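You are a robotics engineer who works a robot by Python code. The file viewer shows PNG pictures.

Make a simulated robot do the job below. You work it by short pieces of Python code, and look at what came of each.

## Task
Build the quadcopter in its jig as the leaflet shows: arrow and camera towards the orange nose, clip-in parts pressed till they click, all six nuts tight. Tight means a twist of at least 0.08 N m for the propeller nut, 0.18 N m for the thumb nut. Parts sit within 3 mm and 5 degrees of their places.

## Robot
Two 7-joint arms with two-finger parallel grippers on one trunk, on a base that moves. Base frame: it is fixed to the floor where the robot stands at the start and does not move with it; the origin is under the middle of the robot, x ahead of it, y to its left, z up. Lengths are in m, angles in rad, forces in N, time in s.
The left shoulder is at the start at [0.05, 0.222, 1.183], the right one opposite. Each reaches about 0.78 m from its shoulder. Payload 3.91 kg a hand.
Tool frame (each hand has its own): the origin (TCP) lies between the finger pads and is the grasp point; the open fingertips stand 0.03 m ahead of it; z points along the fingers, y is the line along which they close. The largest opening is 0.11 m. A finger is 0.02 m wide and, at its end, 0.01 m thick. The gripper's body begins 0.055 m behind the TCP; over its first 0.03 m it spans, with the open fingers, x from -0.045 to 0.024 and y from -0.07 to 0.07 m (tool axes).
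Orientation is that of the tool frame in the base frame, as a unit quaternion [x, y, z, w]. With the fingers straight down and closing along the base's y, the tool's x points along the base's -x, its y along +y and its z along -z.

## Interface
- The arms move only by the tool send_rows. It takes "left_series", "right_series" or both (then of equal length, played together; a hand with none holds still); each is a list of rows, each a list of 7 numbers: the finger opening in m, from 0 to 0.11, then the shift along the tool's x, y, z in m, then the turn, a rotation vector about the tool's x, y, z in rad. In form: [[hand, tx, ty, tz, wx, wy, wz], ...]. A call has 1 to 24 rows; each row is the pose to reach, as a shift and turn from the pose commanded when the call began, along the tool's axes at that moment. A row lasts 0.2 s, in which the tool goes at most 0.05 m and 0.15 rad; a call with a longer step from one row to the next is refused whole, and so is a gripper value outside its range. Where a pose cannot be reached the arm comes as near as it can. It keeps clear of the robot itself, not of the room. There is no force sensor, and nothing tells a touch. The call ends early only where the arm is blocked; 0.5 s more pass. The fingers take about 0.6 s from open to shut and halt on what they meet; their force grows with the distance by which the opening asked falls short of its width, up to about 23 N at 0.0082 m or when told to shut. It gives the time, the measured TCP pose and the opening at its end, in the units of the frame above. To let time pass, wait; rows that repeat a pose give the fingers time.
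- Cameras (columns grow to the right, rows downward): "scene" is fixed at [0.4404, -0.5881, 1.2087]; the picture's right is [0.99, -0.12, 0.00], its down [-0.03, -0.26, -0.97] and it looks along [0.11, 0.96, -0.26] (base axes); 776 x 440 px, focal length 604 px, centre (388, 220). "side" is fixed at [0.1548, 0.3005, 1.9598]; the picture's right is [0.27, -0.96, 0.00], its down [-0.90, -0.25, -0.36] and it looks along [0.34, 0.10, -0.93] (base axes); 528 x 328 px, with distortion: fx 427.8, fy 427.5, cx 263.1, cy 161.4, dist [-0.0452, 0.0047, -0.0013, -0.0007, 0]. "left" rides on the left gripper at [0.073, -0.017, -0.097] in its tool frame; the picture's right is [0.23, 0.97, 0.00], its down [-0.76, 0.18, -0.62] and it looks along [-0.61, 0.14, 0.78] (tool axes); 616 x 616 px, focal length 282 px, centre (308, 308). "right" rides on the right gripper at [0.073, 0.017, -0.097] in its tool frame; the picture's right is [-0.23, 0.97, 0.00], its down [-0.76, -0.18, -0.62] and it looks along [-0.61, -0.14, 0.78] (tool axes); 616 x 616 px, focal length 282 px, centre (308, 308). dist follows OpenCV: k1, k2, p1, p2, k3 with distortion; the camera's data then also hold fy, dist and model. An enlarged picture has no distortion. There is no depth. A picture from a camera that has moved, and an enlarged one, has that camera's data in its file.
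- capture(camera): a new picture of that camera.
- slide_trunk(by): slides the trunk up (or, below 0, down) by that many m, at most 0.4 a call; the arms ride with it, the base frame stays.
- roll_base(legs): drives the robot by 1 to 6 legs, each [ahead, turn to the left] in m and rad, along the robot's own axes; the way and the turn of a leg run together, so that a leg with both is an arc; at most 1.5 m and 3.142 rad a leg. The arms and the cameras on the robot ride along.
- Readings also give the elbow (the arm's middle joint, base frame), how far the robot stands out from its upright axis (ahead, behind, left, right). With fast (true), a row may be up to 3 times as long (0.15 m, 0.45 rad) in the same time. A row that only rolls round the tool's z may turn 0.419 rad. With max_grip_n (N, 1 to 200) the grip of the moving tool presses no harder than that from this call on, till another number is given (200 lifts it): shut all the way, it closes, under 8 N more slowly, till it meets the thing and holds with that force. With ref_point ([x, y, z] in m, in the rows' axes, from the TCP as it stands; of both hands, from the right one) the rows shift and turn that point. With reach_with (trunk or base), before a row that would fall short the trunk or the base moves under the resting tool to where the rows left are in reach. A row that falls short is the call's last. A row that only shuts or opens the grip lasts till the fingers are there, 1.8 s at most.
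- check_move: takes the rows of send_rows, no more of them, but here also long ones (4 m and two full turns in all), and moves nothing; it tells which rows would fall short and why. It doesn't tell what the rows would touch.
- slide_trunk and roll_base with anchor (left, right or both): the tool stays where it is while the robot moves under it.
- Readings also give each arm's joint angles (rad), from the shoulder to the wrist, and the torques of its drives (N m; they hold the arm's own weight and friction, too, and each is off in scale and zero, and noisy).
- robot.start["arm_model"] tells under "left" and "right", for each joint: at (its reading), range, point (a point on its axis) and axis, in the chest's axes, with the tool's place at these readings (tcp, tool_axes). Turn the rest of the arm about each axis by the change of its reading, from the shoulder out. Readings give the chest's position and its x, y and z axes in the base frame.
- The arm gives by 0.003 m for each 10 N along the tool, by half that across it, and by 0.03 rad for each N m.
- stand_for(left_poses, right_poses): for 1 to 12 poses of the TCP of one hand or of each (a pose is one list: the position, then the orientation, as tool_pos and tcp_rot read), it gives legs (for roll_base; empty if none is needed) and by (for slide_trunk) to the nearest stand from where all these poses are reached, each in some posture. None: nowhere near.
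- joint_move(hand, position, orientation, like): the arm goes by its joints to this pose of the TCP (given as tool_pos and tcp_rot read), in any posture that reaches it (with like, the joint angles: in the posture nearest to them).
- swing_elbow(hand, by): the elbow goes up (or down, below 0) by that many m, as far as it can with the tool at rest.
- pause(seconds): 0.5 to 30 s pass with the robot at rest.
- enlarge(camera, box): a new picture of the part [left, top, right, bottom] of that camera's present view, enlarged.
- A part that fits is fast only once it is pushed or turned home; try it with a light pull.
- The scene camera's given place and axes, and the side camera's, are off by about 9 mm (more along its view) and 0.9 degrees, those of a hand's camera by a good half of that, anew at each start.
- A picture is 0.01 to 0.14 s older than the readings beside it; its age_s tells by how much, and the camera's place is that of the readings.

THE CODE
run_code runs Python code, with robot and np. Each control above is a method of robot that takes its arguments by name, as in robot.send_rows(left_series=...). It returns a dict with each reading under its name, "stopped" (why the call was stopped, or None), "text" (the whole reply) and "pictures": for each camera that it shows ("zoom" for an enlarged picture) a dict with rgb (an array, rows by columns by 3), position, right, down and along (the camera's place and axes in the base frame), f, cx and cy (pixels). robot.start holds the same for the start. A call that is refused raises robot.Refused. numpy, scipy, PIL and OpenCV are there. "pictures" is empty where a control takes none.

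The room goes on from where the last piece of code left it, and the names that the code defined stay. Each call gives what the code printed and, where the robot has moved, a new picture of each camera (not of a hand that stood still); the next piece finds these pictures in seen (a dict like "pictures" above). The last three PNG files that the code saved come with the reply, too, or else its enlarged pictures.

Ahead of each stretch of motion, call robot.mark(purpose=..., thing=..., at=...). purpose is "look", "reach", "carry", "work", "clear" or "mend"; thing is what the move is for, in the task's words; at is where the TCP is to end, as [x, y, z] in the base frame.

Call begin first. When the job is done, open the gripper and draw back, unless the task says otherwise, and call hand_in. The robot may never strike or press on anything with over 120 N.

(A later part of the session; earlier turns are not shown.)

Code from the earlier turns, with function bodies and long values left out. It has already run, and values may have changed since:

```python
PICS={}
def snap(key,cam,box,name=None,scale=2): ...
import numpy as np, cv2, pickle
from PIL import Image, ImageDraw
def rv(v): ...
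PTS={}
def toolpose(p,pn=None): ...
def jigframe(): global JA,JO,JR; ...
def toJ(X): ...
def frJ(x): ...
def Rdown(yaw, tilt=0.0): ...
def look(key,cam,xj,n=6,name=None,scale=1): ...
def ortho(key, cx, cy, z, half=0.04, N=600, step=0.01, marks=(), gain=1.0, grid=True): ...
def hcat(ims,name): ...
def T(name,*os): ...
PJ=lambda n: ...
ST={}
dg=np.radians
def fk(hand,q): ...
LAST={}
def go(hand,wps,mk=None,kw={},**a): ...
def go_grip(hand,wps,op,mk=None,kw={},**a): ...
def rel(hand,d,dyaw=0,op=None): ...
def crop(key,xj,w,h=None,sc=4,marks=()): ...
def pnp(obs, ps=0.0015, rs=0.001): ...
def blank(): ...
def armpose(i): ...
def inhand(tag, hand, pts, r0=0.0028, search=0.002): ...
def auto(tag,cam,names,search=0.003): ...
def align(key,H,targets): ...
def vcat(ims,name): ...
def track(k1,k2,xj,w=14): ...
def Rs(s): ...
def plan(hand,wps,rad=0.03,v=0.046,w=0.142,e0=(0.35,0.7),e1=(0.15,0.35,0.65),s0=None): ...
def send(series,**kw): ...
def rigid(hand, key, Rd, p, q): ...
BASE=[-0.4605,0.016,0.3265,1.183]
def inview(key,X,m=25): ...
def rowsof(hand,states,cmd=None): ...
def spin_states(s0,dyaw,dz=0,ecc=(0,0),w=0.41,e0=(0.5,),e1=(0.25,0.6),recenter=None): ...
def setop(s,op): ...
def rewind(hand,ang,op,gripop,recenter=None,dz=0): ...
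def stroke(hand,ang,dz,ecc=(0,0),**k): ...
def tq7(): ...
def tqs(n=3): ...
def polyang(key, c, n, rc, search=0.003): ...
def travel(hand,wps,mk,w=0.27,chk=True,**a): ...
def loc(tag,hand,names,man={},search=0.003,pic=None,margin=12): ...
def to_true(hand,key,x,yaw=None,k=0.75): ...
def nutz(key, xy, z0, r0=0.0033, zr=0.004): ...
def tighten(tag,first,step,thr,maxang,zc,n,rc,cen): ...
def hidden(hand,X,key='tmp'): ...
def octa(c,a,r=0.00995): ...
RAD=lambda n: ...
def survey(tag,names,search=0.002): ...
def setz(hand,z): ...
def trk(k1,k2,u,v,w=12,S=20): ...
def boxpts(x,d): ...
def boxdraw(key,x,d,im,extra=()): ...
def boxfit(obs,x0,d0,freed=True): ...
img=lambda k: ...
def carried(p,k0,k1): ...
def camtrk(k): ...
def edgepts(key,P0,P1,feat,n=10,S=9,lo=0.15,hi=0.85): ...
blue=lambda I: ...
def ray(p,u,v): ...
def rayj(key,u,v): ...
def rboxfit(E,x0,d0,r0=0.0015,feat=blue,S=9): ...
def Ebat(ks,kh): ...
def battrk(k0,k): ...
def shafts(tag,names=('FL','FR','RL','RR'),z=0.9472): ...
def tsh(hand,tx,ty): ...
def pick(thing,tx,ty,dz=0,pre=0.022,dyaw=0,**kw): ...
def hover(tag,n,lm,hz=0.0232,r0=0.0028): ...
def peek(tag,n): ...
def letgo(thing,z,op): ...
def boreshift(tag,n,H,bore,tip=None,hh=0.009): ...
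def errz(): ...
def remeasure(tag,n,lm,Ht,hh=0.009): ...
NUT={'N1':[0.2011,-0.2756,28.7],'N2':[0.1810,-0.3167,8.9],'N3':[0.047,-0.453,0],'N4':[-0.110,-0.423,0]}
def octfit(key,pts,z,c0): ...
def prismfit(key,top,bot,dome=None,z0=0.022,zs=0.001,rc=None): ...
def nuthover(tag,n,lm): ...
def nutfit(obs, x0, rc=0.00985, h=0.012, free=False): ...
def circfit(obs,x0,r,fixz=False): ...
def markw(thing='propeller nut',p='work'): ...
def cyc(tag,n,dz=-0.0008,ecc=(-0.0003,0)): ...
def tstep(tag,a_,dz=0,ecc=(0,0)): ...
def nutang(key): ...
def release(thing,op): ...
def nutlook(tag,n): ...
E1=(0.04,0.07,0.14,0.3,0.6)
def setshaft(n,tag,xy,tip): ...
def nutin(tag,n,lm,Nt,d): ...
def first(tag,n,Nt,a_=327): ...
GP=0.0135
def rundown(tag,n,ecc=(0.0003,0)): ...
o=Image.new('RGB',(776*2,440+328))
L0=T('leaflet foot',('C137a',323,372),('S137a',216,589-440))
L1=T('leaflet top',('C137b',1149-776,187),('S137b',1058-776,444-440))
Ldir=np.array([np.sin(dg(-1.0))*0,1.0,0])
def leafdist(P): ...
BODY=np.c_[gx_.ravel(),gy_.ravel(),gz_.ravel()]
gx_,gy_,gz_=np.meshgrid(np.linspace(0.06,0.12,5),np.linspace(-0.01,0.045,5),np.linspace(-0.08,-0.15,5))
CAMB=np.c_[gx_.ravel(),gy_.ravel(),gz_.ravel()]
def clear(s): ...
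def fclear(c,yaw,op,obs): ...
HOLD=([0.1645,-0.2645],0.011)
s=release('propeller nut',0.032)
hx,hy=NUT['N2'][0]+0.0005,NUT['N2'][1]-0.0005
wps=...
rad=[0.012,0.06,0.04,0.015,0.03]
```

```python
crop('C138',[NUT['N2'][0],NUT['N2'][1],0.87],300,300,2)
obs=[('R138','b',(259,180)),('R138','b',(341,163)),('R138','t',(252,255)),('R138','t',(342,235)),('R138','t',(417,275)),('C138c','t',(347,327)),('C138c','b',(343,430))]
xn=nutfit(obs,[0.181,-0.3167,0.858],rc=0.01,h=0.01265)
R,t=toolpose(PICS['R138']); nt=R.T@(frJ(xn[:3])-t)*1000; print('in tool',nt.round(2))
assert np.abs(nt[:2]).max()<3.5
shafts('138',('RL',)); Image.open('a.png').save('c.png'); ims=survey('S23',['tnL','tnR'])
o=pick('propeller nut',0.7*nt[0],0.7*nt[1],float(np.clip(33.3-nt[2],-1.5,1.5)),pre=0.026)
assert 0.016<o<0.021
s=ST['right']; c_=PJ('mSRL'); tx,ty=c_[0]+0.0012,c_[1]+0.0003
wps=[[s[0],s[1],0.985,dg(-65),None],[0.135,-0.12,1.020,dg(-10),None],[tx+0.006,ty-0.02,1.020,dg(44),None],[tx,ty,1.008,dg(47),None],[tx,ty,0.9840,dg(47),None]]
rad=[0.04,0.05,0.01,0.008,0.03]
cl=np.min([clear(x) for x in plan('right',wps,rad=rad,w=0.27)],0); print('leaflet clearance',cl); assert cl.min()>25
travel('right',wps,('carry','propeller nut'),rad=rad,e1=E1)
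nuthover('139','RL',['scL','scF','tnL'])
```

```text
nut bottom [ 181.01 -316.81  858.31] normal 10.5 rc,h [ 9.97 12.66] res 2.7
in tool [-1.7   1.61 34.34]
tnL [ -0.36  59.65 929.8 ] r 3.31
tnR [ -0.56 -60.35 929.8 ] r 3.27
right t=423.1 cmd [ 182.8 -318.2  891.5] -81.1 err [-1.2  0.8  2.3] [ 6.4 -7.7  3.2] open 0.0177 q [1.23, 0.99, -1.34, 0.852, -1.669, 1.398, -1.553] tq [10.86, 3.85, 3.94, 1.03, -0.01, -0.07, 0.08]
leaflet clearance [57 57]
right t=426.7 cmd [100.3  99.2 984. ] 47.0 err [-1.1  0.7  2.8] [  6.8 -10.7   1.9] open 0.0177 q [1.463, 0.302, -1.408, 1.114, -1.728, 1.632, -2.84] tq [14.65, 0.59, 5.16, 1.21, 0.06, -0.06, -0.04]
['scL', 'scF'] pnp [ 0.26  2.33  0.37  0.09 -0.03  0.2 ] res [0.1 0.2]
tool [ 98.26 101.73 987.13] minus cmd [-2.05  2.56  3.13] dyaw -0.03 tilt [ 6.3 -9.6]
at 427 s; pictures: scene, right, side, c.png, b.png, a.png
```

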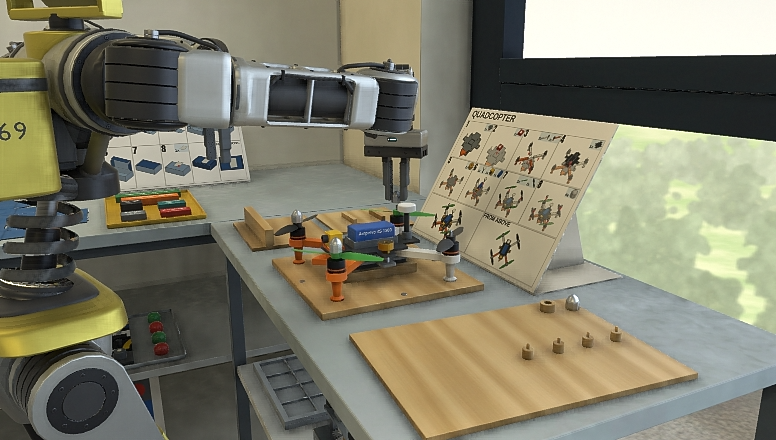

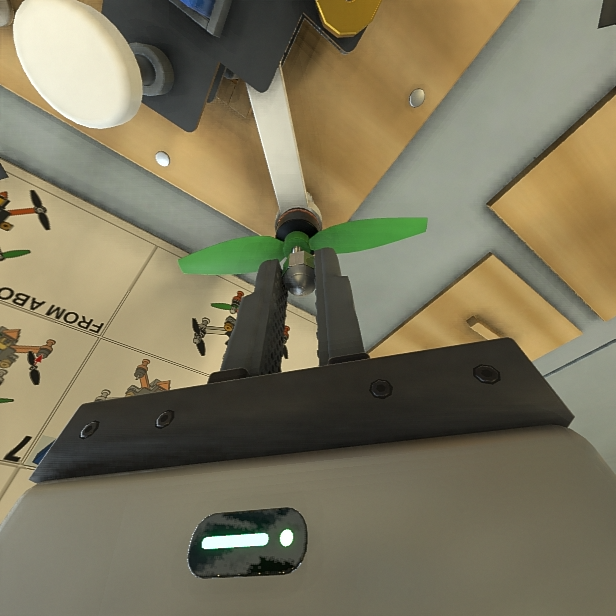

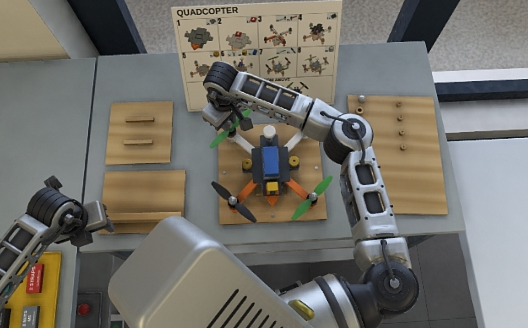

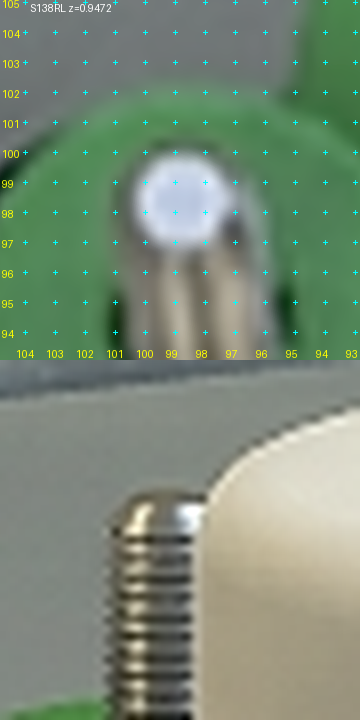

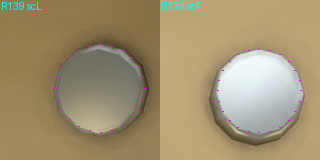

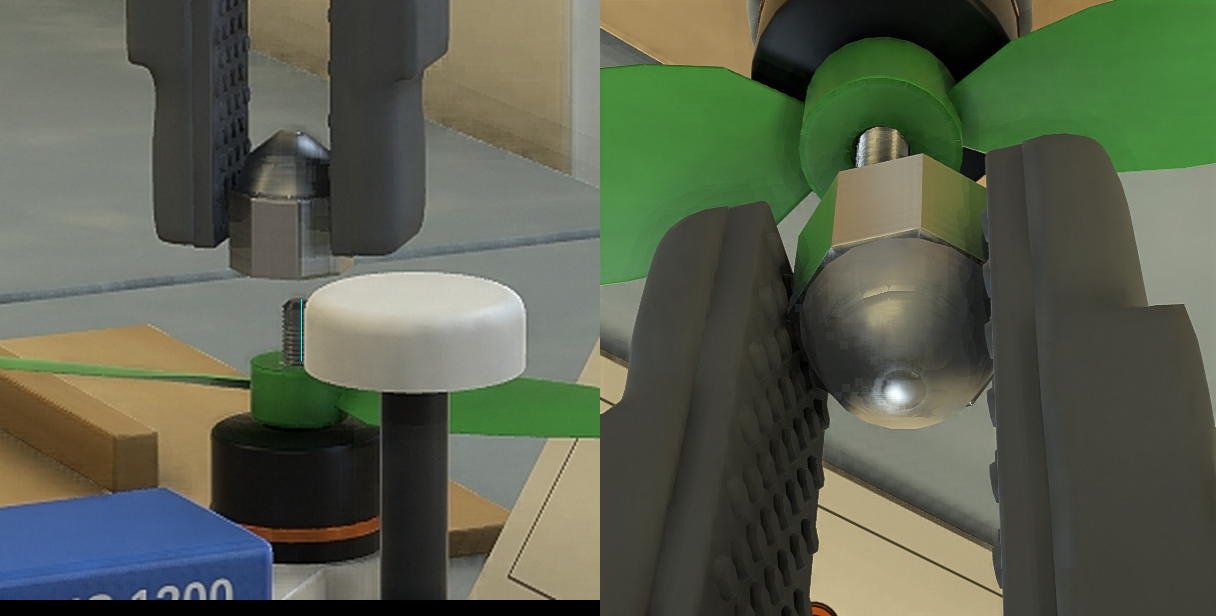

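```python
crop('C139',PJ('mSRL'),300,300,2)
obs=[('R139','b',(238,172)),('R139','b',(323,154)),('R139','t',(232,247)),('R139','t',(322,230)),('C139c','t',(252,201)),('C139c','t',(299,201)),('C139c','b',(254,277)),('C139c','b',(302,277))]
xn=nutfit(obs,[0.098,0.101,0.953],rc=0.01,h=0.01265)
R,t=toolpose(PICS['R139']); Nt=R.T@(frJ(xn[:3])-t); print('in tool',(Nt*1000).round(2))
c_=setshaft('RL',('138','139'),(98.45,98.75),(296.5,300)); print('shift',((c_-xn[:3])*1000).round(2))
hub=circfit([('R139',p_,0,None) for p_ in[(201,140),(212,108),(245,84),(285,78),(330,93),(355,122),(362,150),(210,182)]],[0.098,0.099,0.9378],0.0075,True)
sh=circfit([('R139',p_,0,None) for p_ in[(256,148),(262,133),(282,127),(302,132),(309,146)]],[0.098,0.099,0.9376],0.00245,True)
```

```text
nut bottom [ 99.11 102.33 952.52] normal 1.6 rc,h [10.01 12.64] res 3.0
in tool [-0.64 -0.12 34.62]
side [ 98.21  98.72 947.7 ] scene correction [-0.08  0.08  0.15]
shift [-0.99 -3.54 -4.82]
circle [ 98.29  98.58 937.82] [ 2.2  2.3 -0.3 -1.   1.   2.9  4.5  4.3  0.4]
circle [ 98.25  98.82 937.6 ] [ 1.5  1.1 -1.7  1.4  1.3  0. ]
at 427 s; pictures: none, as the robot has not moved
```

```python
PTS['mSRL']=frJ([0.0982,0.09875,0.9477])
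go('right',[rel('right',[-0.8,-3.2,-2.6])],('carry','propeller nut'),v=0.003)
d=remeasure('140','RL',['scL','scF'],Nt,0)
assert np.abs(d[:2]).max()<1.5 and d[2]<-0.5
nutin('141','RL',['scL','scF'],Nt,[0.85*d[0],0.85*d[1],d[2]])
```

```text
right t=427.7 cmd [ 99.5  96.  981.4] 47.0 err [-1.4 -1.2  1.7] [  6.8 -10.7   1.9] open 0.0177 q [1.456, 0.321, -1.408, 1.134, -1.73, 1.627, -2.836] tq [14.2, 0.9, 5.21, 1.09, 0.06, 0.01, 0.09]
['scL', 'scF'] pnp [-0.71  1.92  0.97  0.07  0.06 -0.03] res [0.1 0. ]
tool [ 97.57  96.91 983.68] minus cmd [-1.94  0.94  2.28] dyaw -0.08 tilt [  6.1 -12.2]
shift [-0.32  1.24 -1.38]
right t=428.8 cmd [ 99.2  97.  976.5] 47.0 err [-1.7 -0.   3. ] [ 6.3 -8.7  1.9] open 0.0177 q [1.449, 0.316, -1.414, 1.129, -1.733, 1.618, -2.836] tq [14.73, 0.56, 5.14, 0.76, 0.05, 0.04, 0.03]
['scL', 'scF'] pnp [-1.08  2.17 -0.1   0.07 -0.    0.69] res [0.3 0.4]
tool [ 97.43  97.97 978.66] minus cmd [-1.81  0.95  2.14] dyaw -0.09 tilt [ 6.3 -9.6]
nut bottom [ 98.29  98.58 944.06]
right t=429.7 cmd [ 99.2  97.  971.9] 47.0 err [-0.8 -0.7  3.4] [ 6.3 -8.7  1.9] open 0.0177 q [1.443, 0.316, -1.415, 1.129, -1.737, 1.611, -2.838] tq [12.03, 0.79, 3.81, 0.85, 0.16, 0.34, 0.05]
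['scL', 'scF'] pnp [-0.38  1.84  1.15  0.07  0.06 -0.24] res [0.1 0.1]
tool [ 97.59  97.9  975.9 ] minus cmd [-1.65  0.88  4.03] dyaw -0.06 tilt [  8.6 -11. ]
nut bottom [ 98.5   98.59 941.29]
 a turn about the tool's z of: [5.934, -0.175
at 430 s; pictures: scene, right, side, b.png, a.png
```

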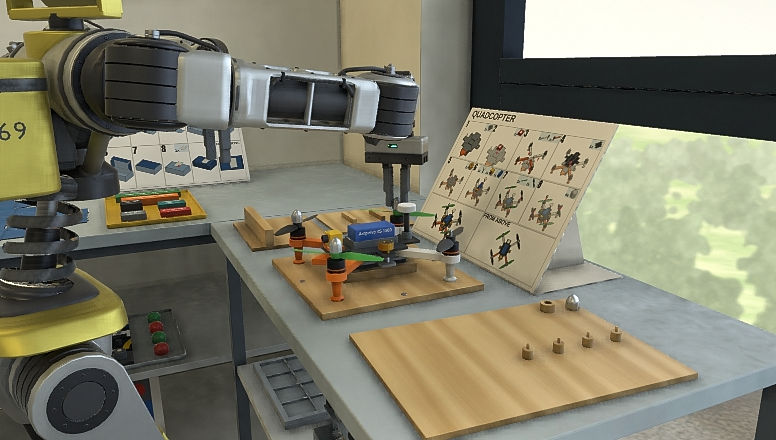

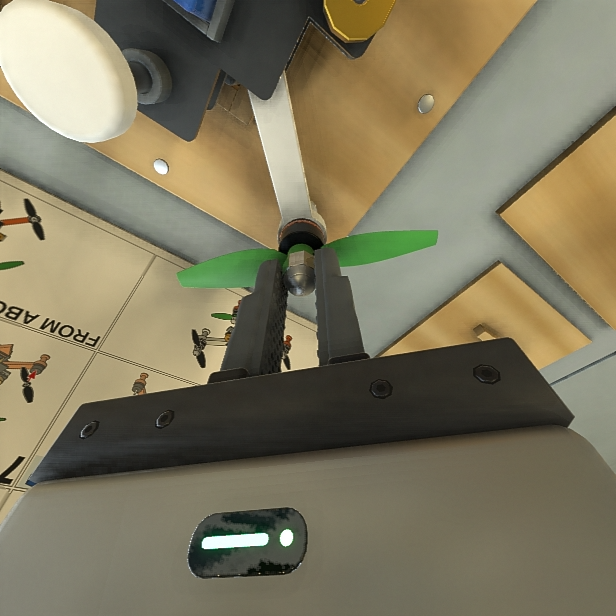

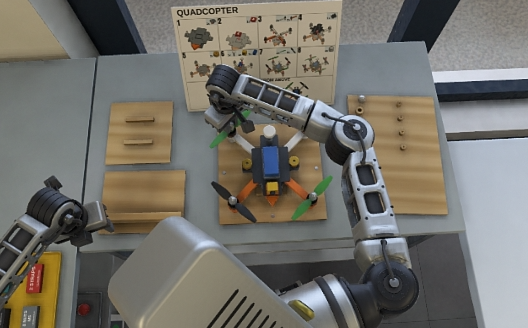

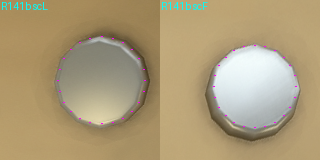

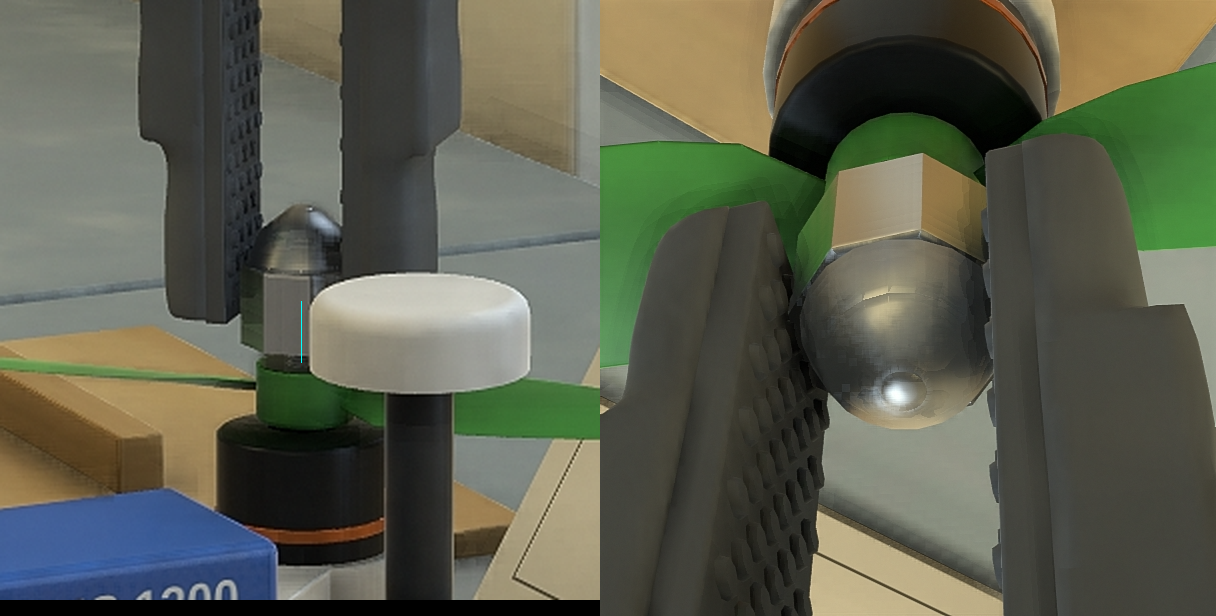

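```python
def first(tag,n,Nt,a_=327):
    markw(); stroke('right',dg(a_),-0.0007,Nt[:2]); look('C'+tag+'e','scene',PJ('mS'+n),6)
    rewind('right',dg(315),0.030,GP,recenter=tsh('right',Nt[0],Nt[1]),dz=0.0014-0.7*(Nt[2]-0.0333))
    look('C'+tag,'scene',PJ('mS'+n),6); snap('R'+tag,'right',[250,225,353,328],None,1)
first('142','RL',Nt)
hcat([crop(k,PJ('mSRL'),130,200,3) for k in('C141b','C142e','C142')]+[img('R142')],'a.png')
```

```text
right t=433.3 cmd [ 99.5  96.8 971.2] -280.0 err [-0.5 -0.4  2.3] [  7.1 -12.1   5.9] open 0.0177 q [1.272, 0.26, -1.082, 1.122, -2.025, 1.784, 2.806] tq [11.51, 1.08, 3.53, 1.83, 0.22, 0.22, 0.0]
right t=437.7 cmd [ 99.8  97.4 971.6] 35.0 err [-0.8 -0.2  1.9] [ 6.5 -3.1 -1.1] open 0.0182 q [1.454, 0.312, -1.442, 1.114, -1.712, 1.599, -2.634] tq [14.81, 0.36, 5.4, 0.74, 0.05, 0.08, -0.03]
at 438 s; pictures: scene, right, side, a.png
```

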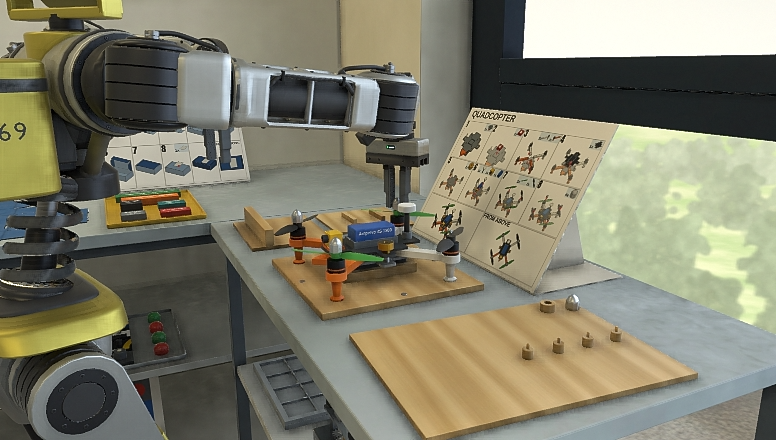

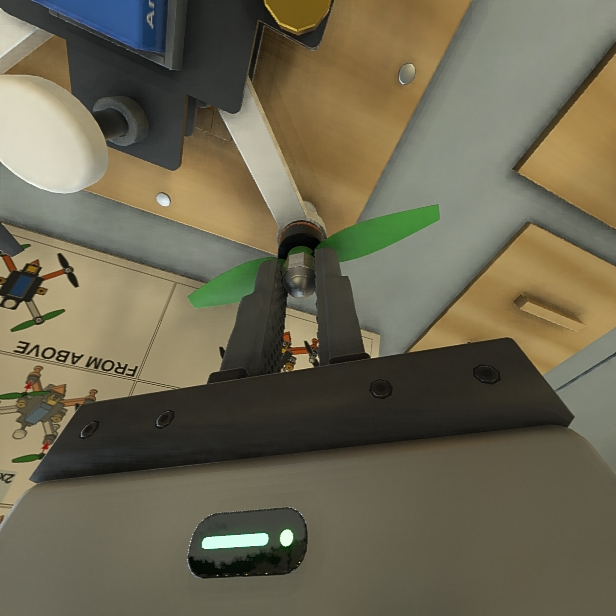

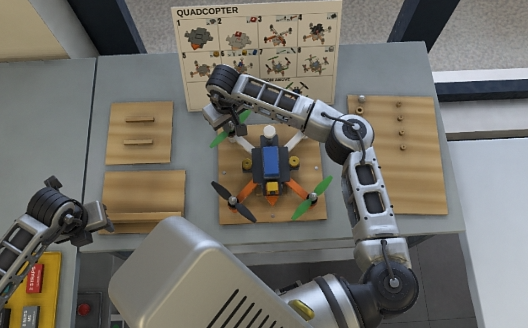

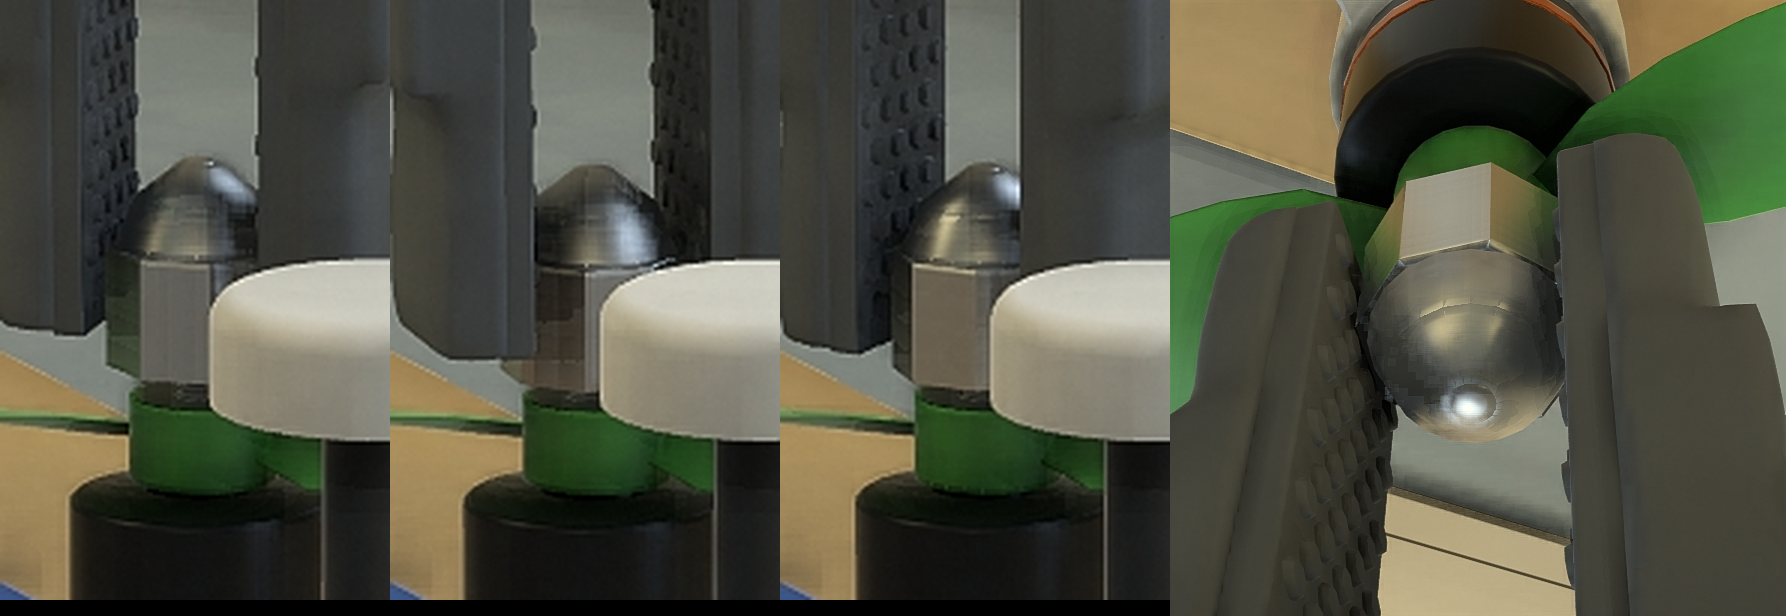

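```python
for q_ in ([1.272,0.26,-1.082,1.122,-2.025,1.784,2.806],[1.454,0.312,-1.442,1.114,-1.712,1.599,-2.634]):
    R_,t_,P_,A_=fk('right',np.array(q_)); Rc=rv([0,0,BASE[2]])
    print([ (np.array([0.099,0.099,0.973])+Rc@(P_[i]-t_)).round(3).tolist() for i in (1,3,5)])
print(BASE, toJ(np.array(LAST['r']['right_elbow'])))
I=Image.fromarray(np.asarray(PICS['C142e']['rgb']).astype(np.uint8)); I.save('a.png')
```

```text
[[-0.342, -0.175, 1.185], [-0.055, -0.141, 1.108], [0.097, 0.098, 1.163]]
[[-0.341, -0.176, 1.187], [-0.045, -0.152, 1.156], [0.098, 0.098, 1.163]]
[-0.4605, 0.016, 0.3265, 1.183] [-0.04606466 -0.15682484  1.1577    ]
at 438 s; pictures: a.png
```

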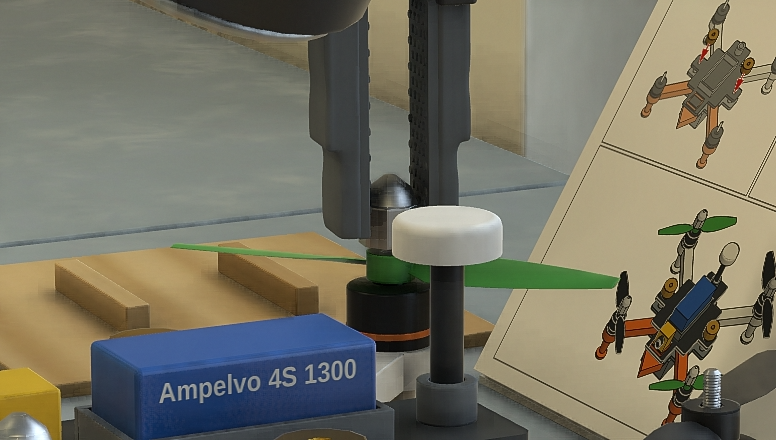

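```python
rundown('143','RL',ecc=(-0.0005,0))
```

```text
right t=441.3 cmd [100.1  97.2 970.8] -280.0 err [-0.6 -0.9  1. ] [ 1.3 -6.2 -2.5] open 0.0182 q [1.285, 0.258, -1.103, 1.112, -2.005, 1.778, 2.813] tq [14.96, -0.28, 4.67, 1.78, 0.05, 0.12, 0.12]
right t=445.6 cmd [100.1  97.2 970.9] 35.0 err [-2.7 -1.6  1.8] [ 2.8 -5.7 -1.1] open 0.0179 q [1.468, 0.321, -1.459, 1.129, -1.696, 1.593, -2.623] tq [14.07, 0.52, 4.94, 0.75, 0.07, 0.1, 0.02]
143a end torque 0.12 opening 0.0182
right t=449.2 cmd [100.4  97.  970.1] -280.0 err [-1.3 -0.8  1.8] [-0.7 -2.7 -2.5] open 0.0179 q [1.29, 0.26, -1.112, 1.11, -1.995, 1.777, 2.815] tq [14.95, 0.26, 4.72, 3.26, -0.11, -0.48, 0.04]
right t=453.6 cmd [100.4  97.  970.2] 35.0 err [-2.2 -3.1  0.9] [ 2.5 -3.7  1.6] open 0.0181 q [1.47, 0.318, -1.461, 1.121, -1.695, 1.593, -2.632] tq [14.57, -0.36, 5.12, 0.77, 0.0, 0.1, 0.08]
143b end torque 0.04 opening 0.0179
right t=457.2 cmd [100.7  96.8 969.4] -280.0 err [-1.3 -0.4  2.5] [ 3.  -5.2 -2.5] open 0.0181 q [1.278, 0.264, -1.101, 1.117, -2.009, 1.773, 2.813] tq [14.33, -0.08, 5.13, 2.35, -0.02, -0.16, 0.09]
end torque 0.09 0.0181
right t=460.7 cmd [100.7  96.8 969.5] -55.0 err [-0.1 -0.6  1.8] [ 0.4 -2.8  7.1] open 0.0178 q [1.429, 0.305, -1.398, 1.103, -1.752, 1.621, -1.079] tq [14.11, 0.77, 4.63, 1.18, 0.02, 0.22, 0.08]
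at 461 s; pictures: scene, right, side, a.png
```

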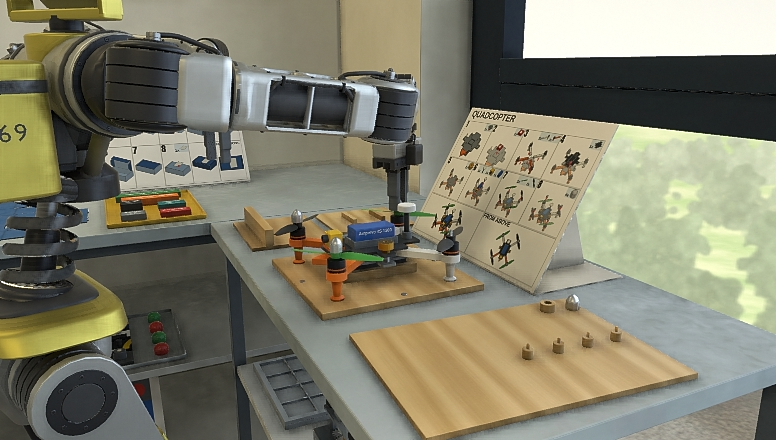

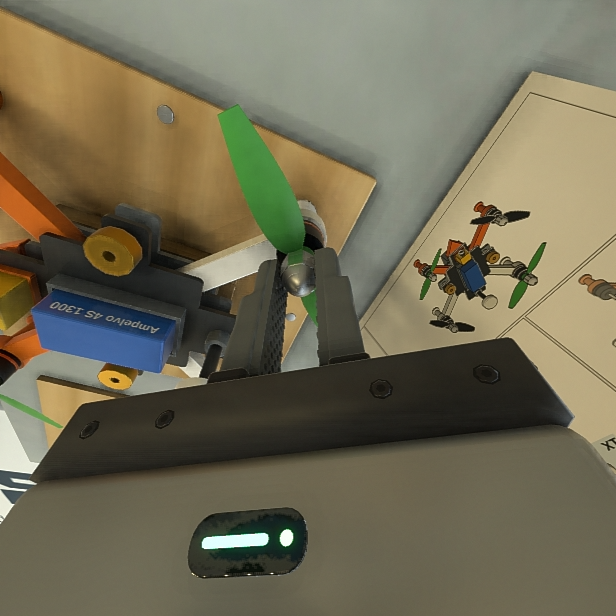

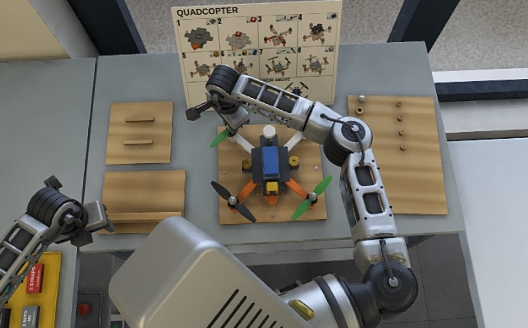

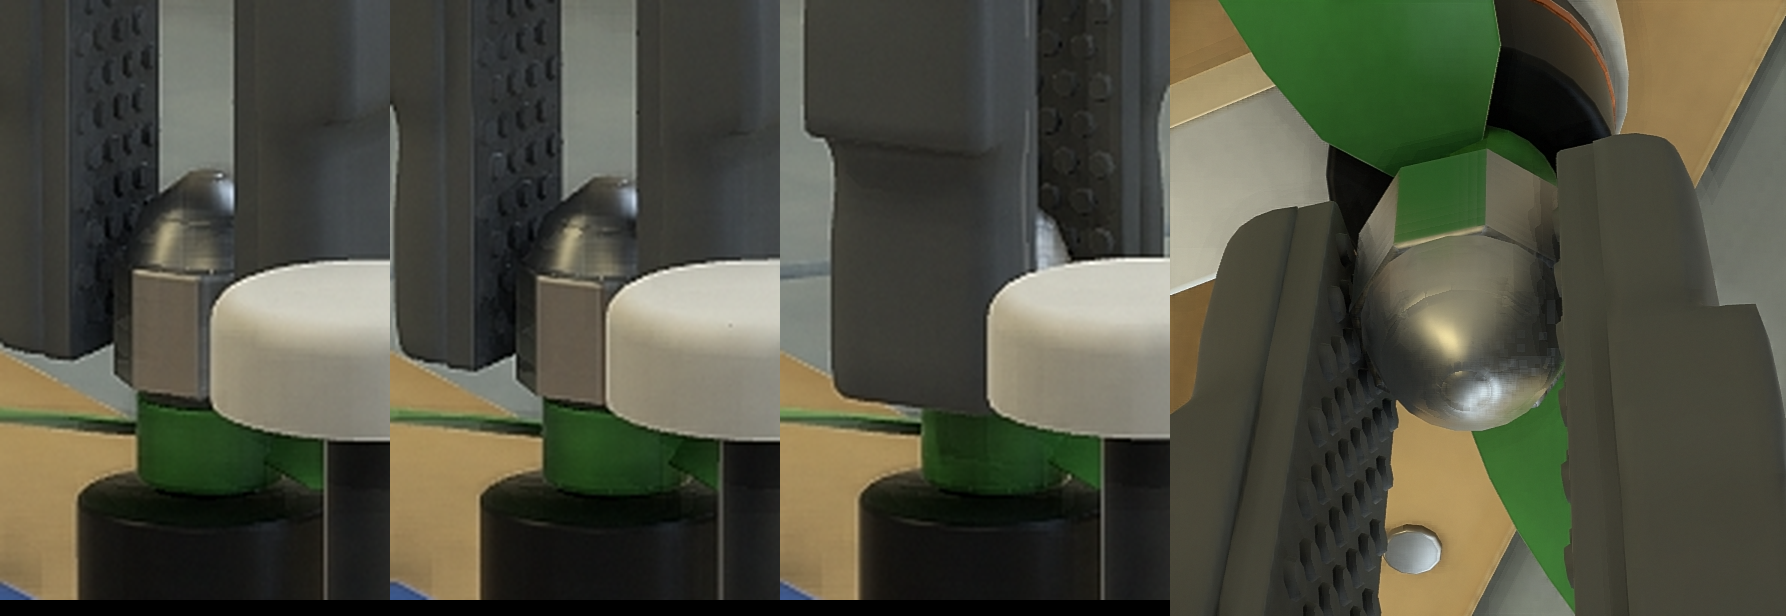

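```python
ims=[tstep('144a',170,-0.0003)]
ims.append(tstep('144b',18))
if LAST['r']['right_opening']<0.0186: ims.append(tstep('144c',20))
hcat(ims,'a.png')
```

```text
right t=462.9 cmd [100.7  96.8 969.2] -225.0 err [-0.4 -0.2  1.8] [ 3.  -6.6  1. ] open 0.018 q [1.325, 0.276, -1.189, 1.108, -1.932, 1.731, 1.868] tq [14.33, 0.29, 4.78, 2.33, 0.08, 0.04, 0.15]
144a torque 0.15 opening 0.018
right t=463.8 cmd [100.7  96.8 969.2] -243.0 err [-0.3 -0.2  2.2] [ 12.1 -10.5   2.4] open 0.0189 q [1.311, 0.279, -1.162, 1.119, -1.951, 1.738, 2.178] tq [13.56, 1.4, 3.92, 2.45, 0.13, 0.92, 0.08]
144b torque 0.08 opening 0.0189
at 464 s; pictures: scene, right, side, a.png
```

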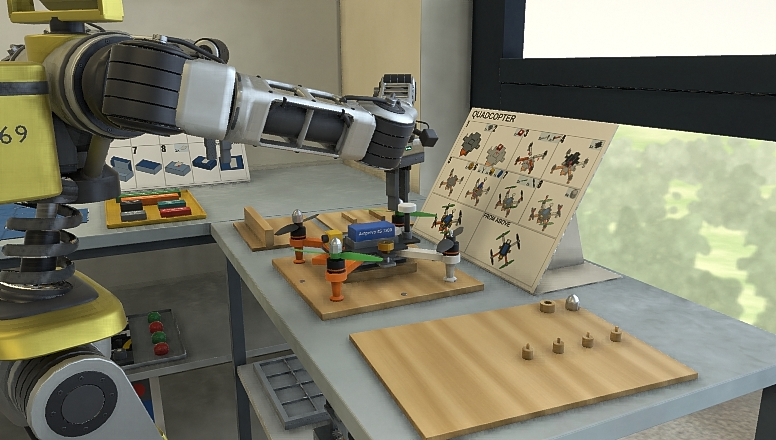

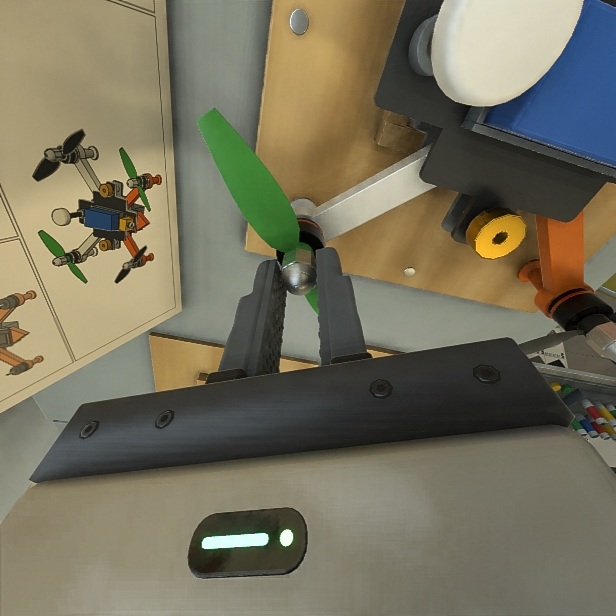

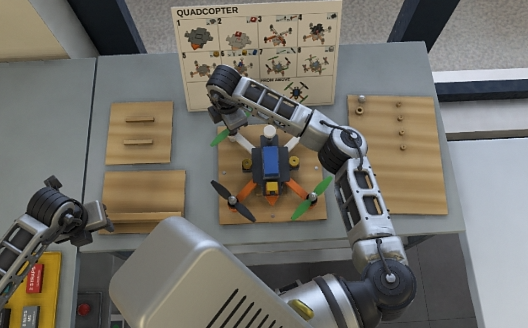

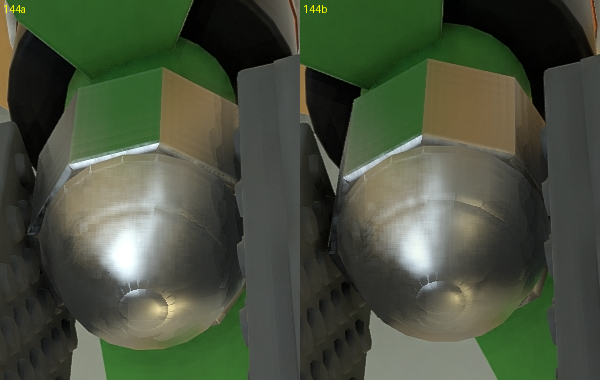

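```python
ims.append(tstep('144c',33)); Q=[tq7()]
for i in range(5):
    r=robot.pause(seconds=0.5); Q.append(r['right_joint torques'][6])
print(Q,np.mean(Q),r['right_opening'])
hcat(ims,'a.png')
```

```text
right t=464.7 cmd [100.7  96.8 969.2] -276.0 err [-0.9 -0.8  1. ] [  6.4 -10.1   7.3] open 0.0187 q [1.286, 0.269, -1.117, 1.117, -1.993, 1.763, 2.738] tq [14.49, 0.08, 4.12, 2.33, 0.2, 0.46, 0.21]
144c torque 0.21 opening 0.0187
[0.21, 0.08, 0.08, 0.05, 0.06, 0.1] 0.09666666666666666 0.0185
at 467 s; pictures: scene, right, side, a.png
```

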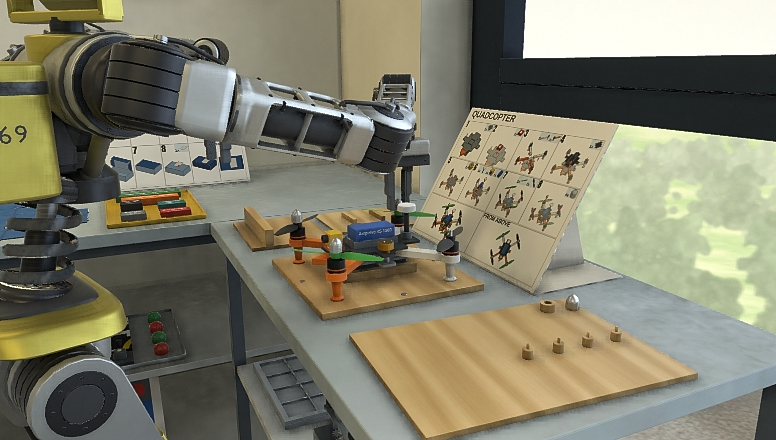

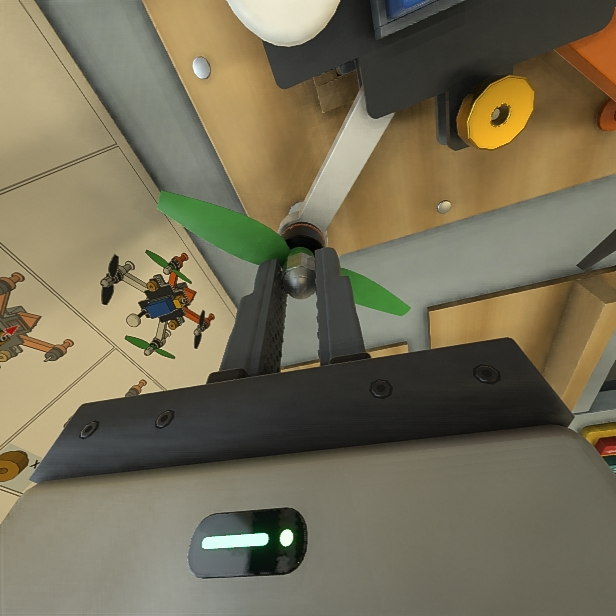

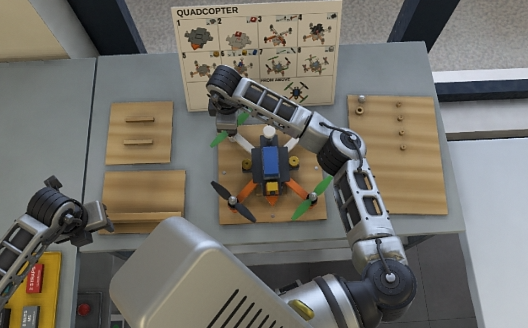

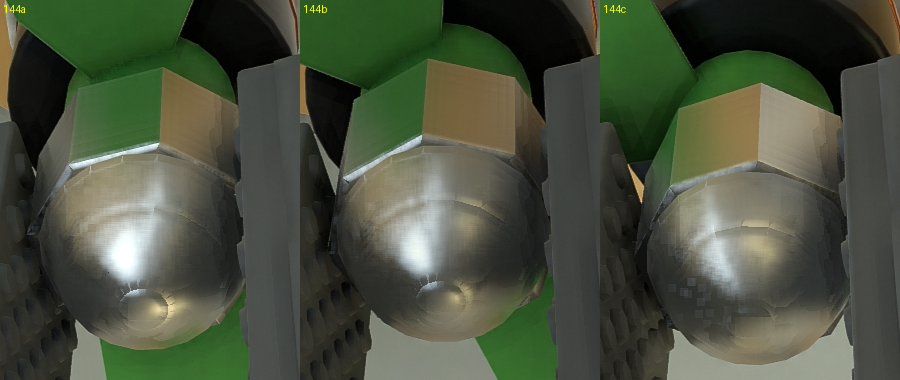

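```python
s=release('propeller nut',0.032)
hx,hy=NUT['N1'][0]+0.0015,NUT['N1'][1]-0.0012
wps=[[s[0],s[1],1.020,None,0.032],[0.135,-0.14,1.020,dg(-90),0.032],[hx,hy,0.985,dg(-20),0.032],[hx,hy,0.94,dg(-16.3),0.032],[hx,hy,0.8915,dg(-16.3),0.032]]
rad=[0.010,0.05,0.035,0.015,0.03]
cl=np.array([clear(x) for x in plan('right',wps,rad=rad,w=0.32)]); print('leaflet clearance',cl.T)
assert cl.min()>15
travel('right',wps,('reach','propeller nut'),rad=rad,w=0.32,e1=(0.08,0.2,0.4,0.7))
nutlook('145','N1')
look('C145b','scene',PJ('mSRL'),6); crop('C145b',PJ('mSRL'),300,300,2).save('b.png')
```

```text
right t=467.9 cmd [100.7  96.8 969.2] -276.0 err [-1.2 -1.3  0.6] [ 6.  -5.7 -2.7] open 0.0326 q [1.286, 0.269, -1.115, 1.122, -1.993, 1.766, 2.749] tq [14.65, -0.37, 4.28, 2.44, -0.02, 0.02, 0.0]
leaflet clearance [[107 123 122 118 122 131 145 135 117 104  97  93  78  55  40  36  27  22  19  18]
 [183 197 169 137 111  93  85  77  74  82  99 120 132 134 134 132 117 104  96  93]]
right t=472.3 cmd [ 202.6 -276.8  891.5] -16.3 err [ 0.  -0.2  0.4] [ 4.5 -5.6 -0.3] open 0.0326 q [1.251, 0.85, -1.299, 0.733, -1.73, 1.431, -2.663] tq [12.26, 3.54, 3.82, 1.36, 0.06, -0.07, 0.09]
[ 201.69 -277.14  891.27] -16.4
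at 472 s; pictures: scene, right, side, a.png, b.png
```

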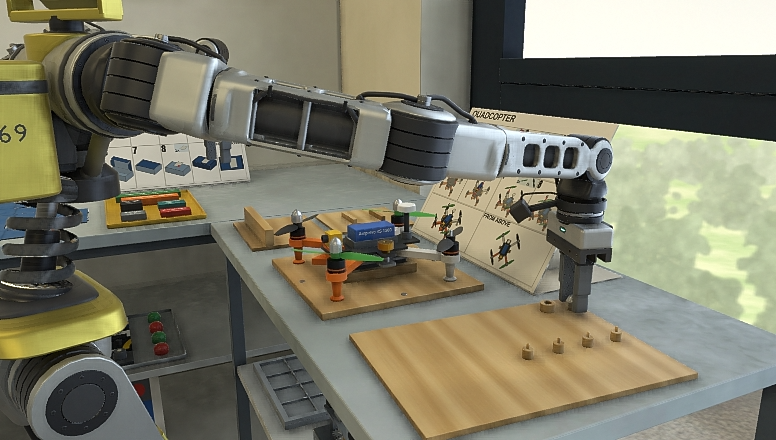

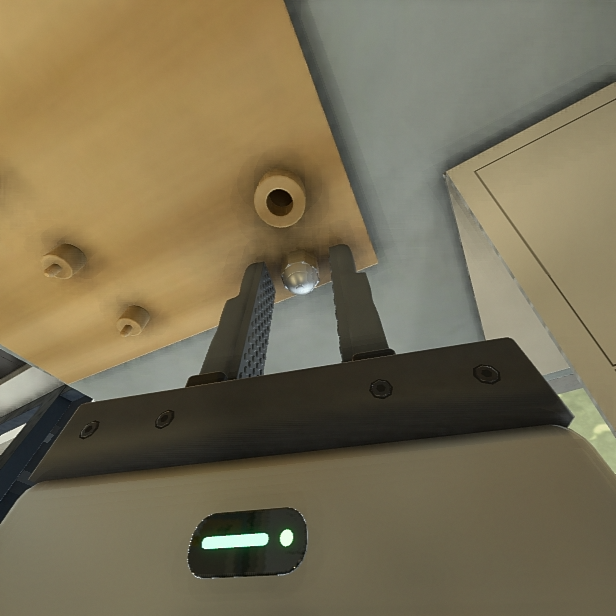

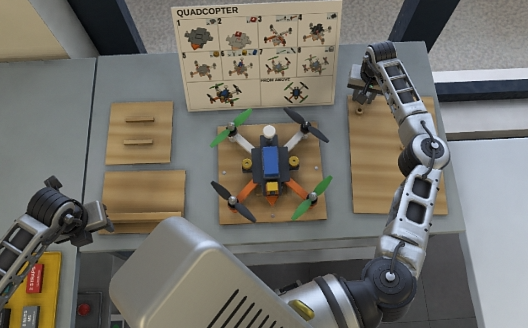

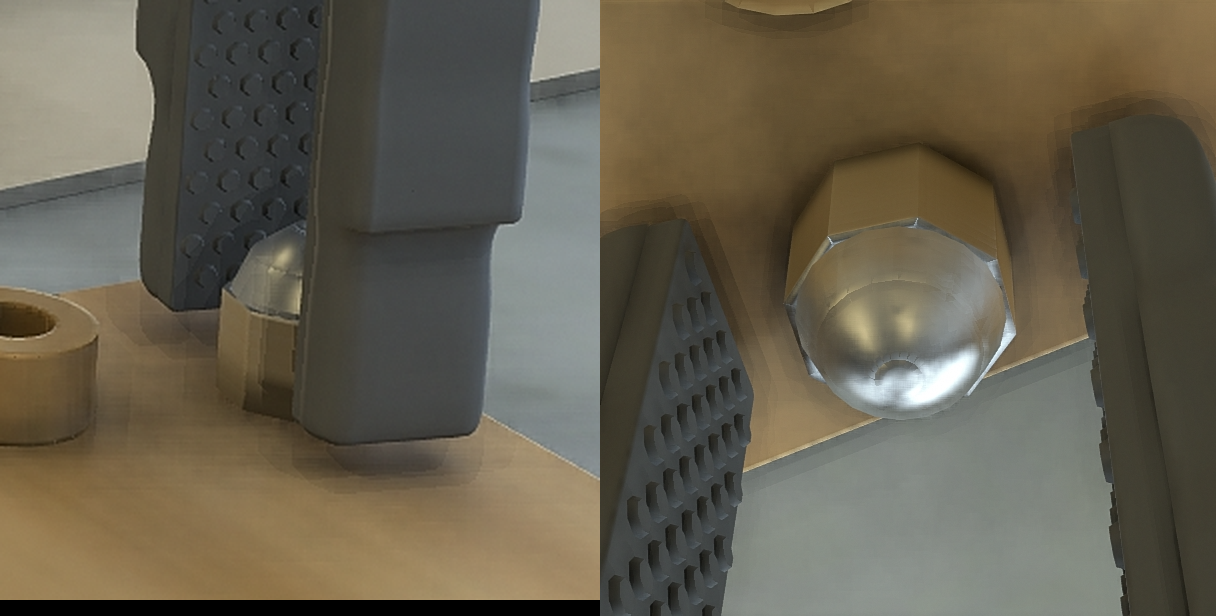

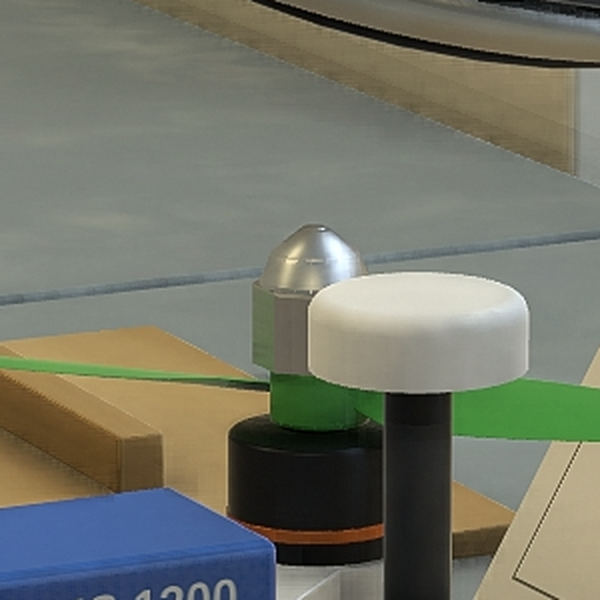

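```python
def frame(tag):
    ims=survey(tag,['tnL','tnR']); a=PJ('tnL');b=PJ('tnR'); FC=(a+b)/2+[0.0002,-0.0003,0]; FY=np.arctan2(-(a-b)[0],(a-b)[1]); print('frame',(FC[:2]*1000).round(2),np.degrees(FY).round(2)); return FC,FY
FC,FY=frame('S24')
ims=[]; th=np.linspace(0,2*np.pi,49)
for n,sx,sy in(('FL',-1,1),('FR',-1,-1),('RL',1,1),('RR',1,-1)):
    nom=FC+rv([0,0,FY])@[sx*0.099,sy*0.099,0]; look('S146'+n,'side',[nom[0],nom[1],0.935],6)
    ims.append(ortho('S146'+n,nom[0],nom[1],0.9255,0.02,400,0.005,[np.r_[nom[:2],0.014]],gain=1.6)); print(n,(nom[:2]*1000).round(2))
hcat(ims,'a.png')
look('S146all','side',[0,0,0.91],3.2)
ortho('S146all',0,0,0.9038,0.125,1000,0.02,[np.array([FC+rv([0,0,FY])@[sx*0.13,sy*0.13,0],FC]) for sx in(1,-1) for sy in(1,-1)],gain=1.4,grid=False).save('b.png')
```

```text
tnL [ -0.47  59.99 929.8 ] r 3.32
tnR [ -0.54 -60.03 929.8 ] r 3.28
frame [-0.31 -0.32] -0.03
FL [-99.25  98.73]
FR [-99.36 -99.27]
RL [98.75 98.63]
RR [ 98.64 -99.37]
at 472 s; pictures: a.png, b.png
```

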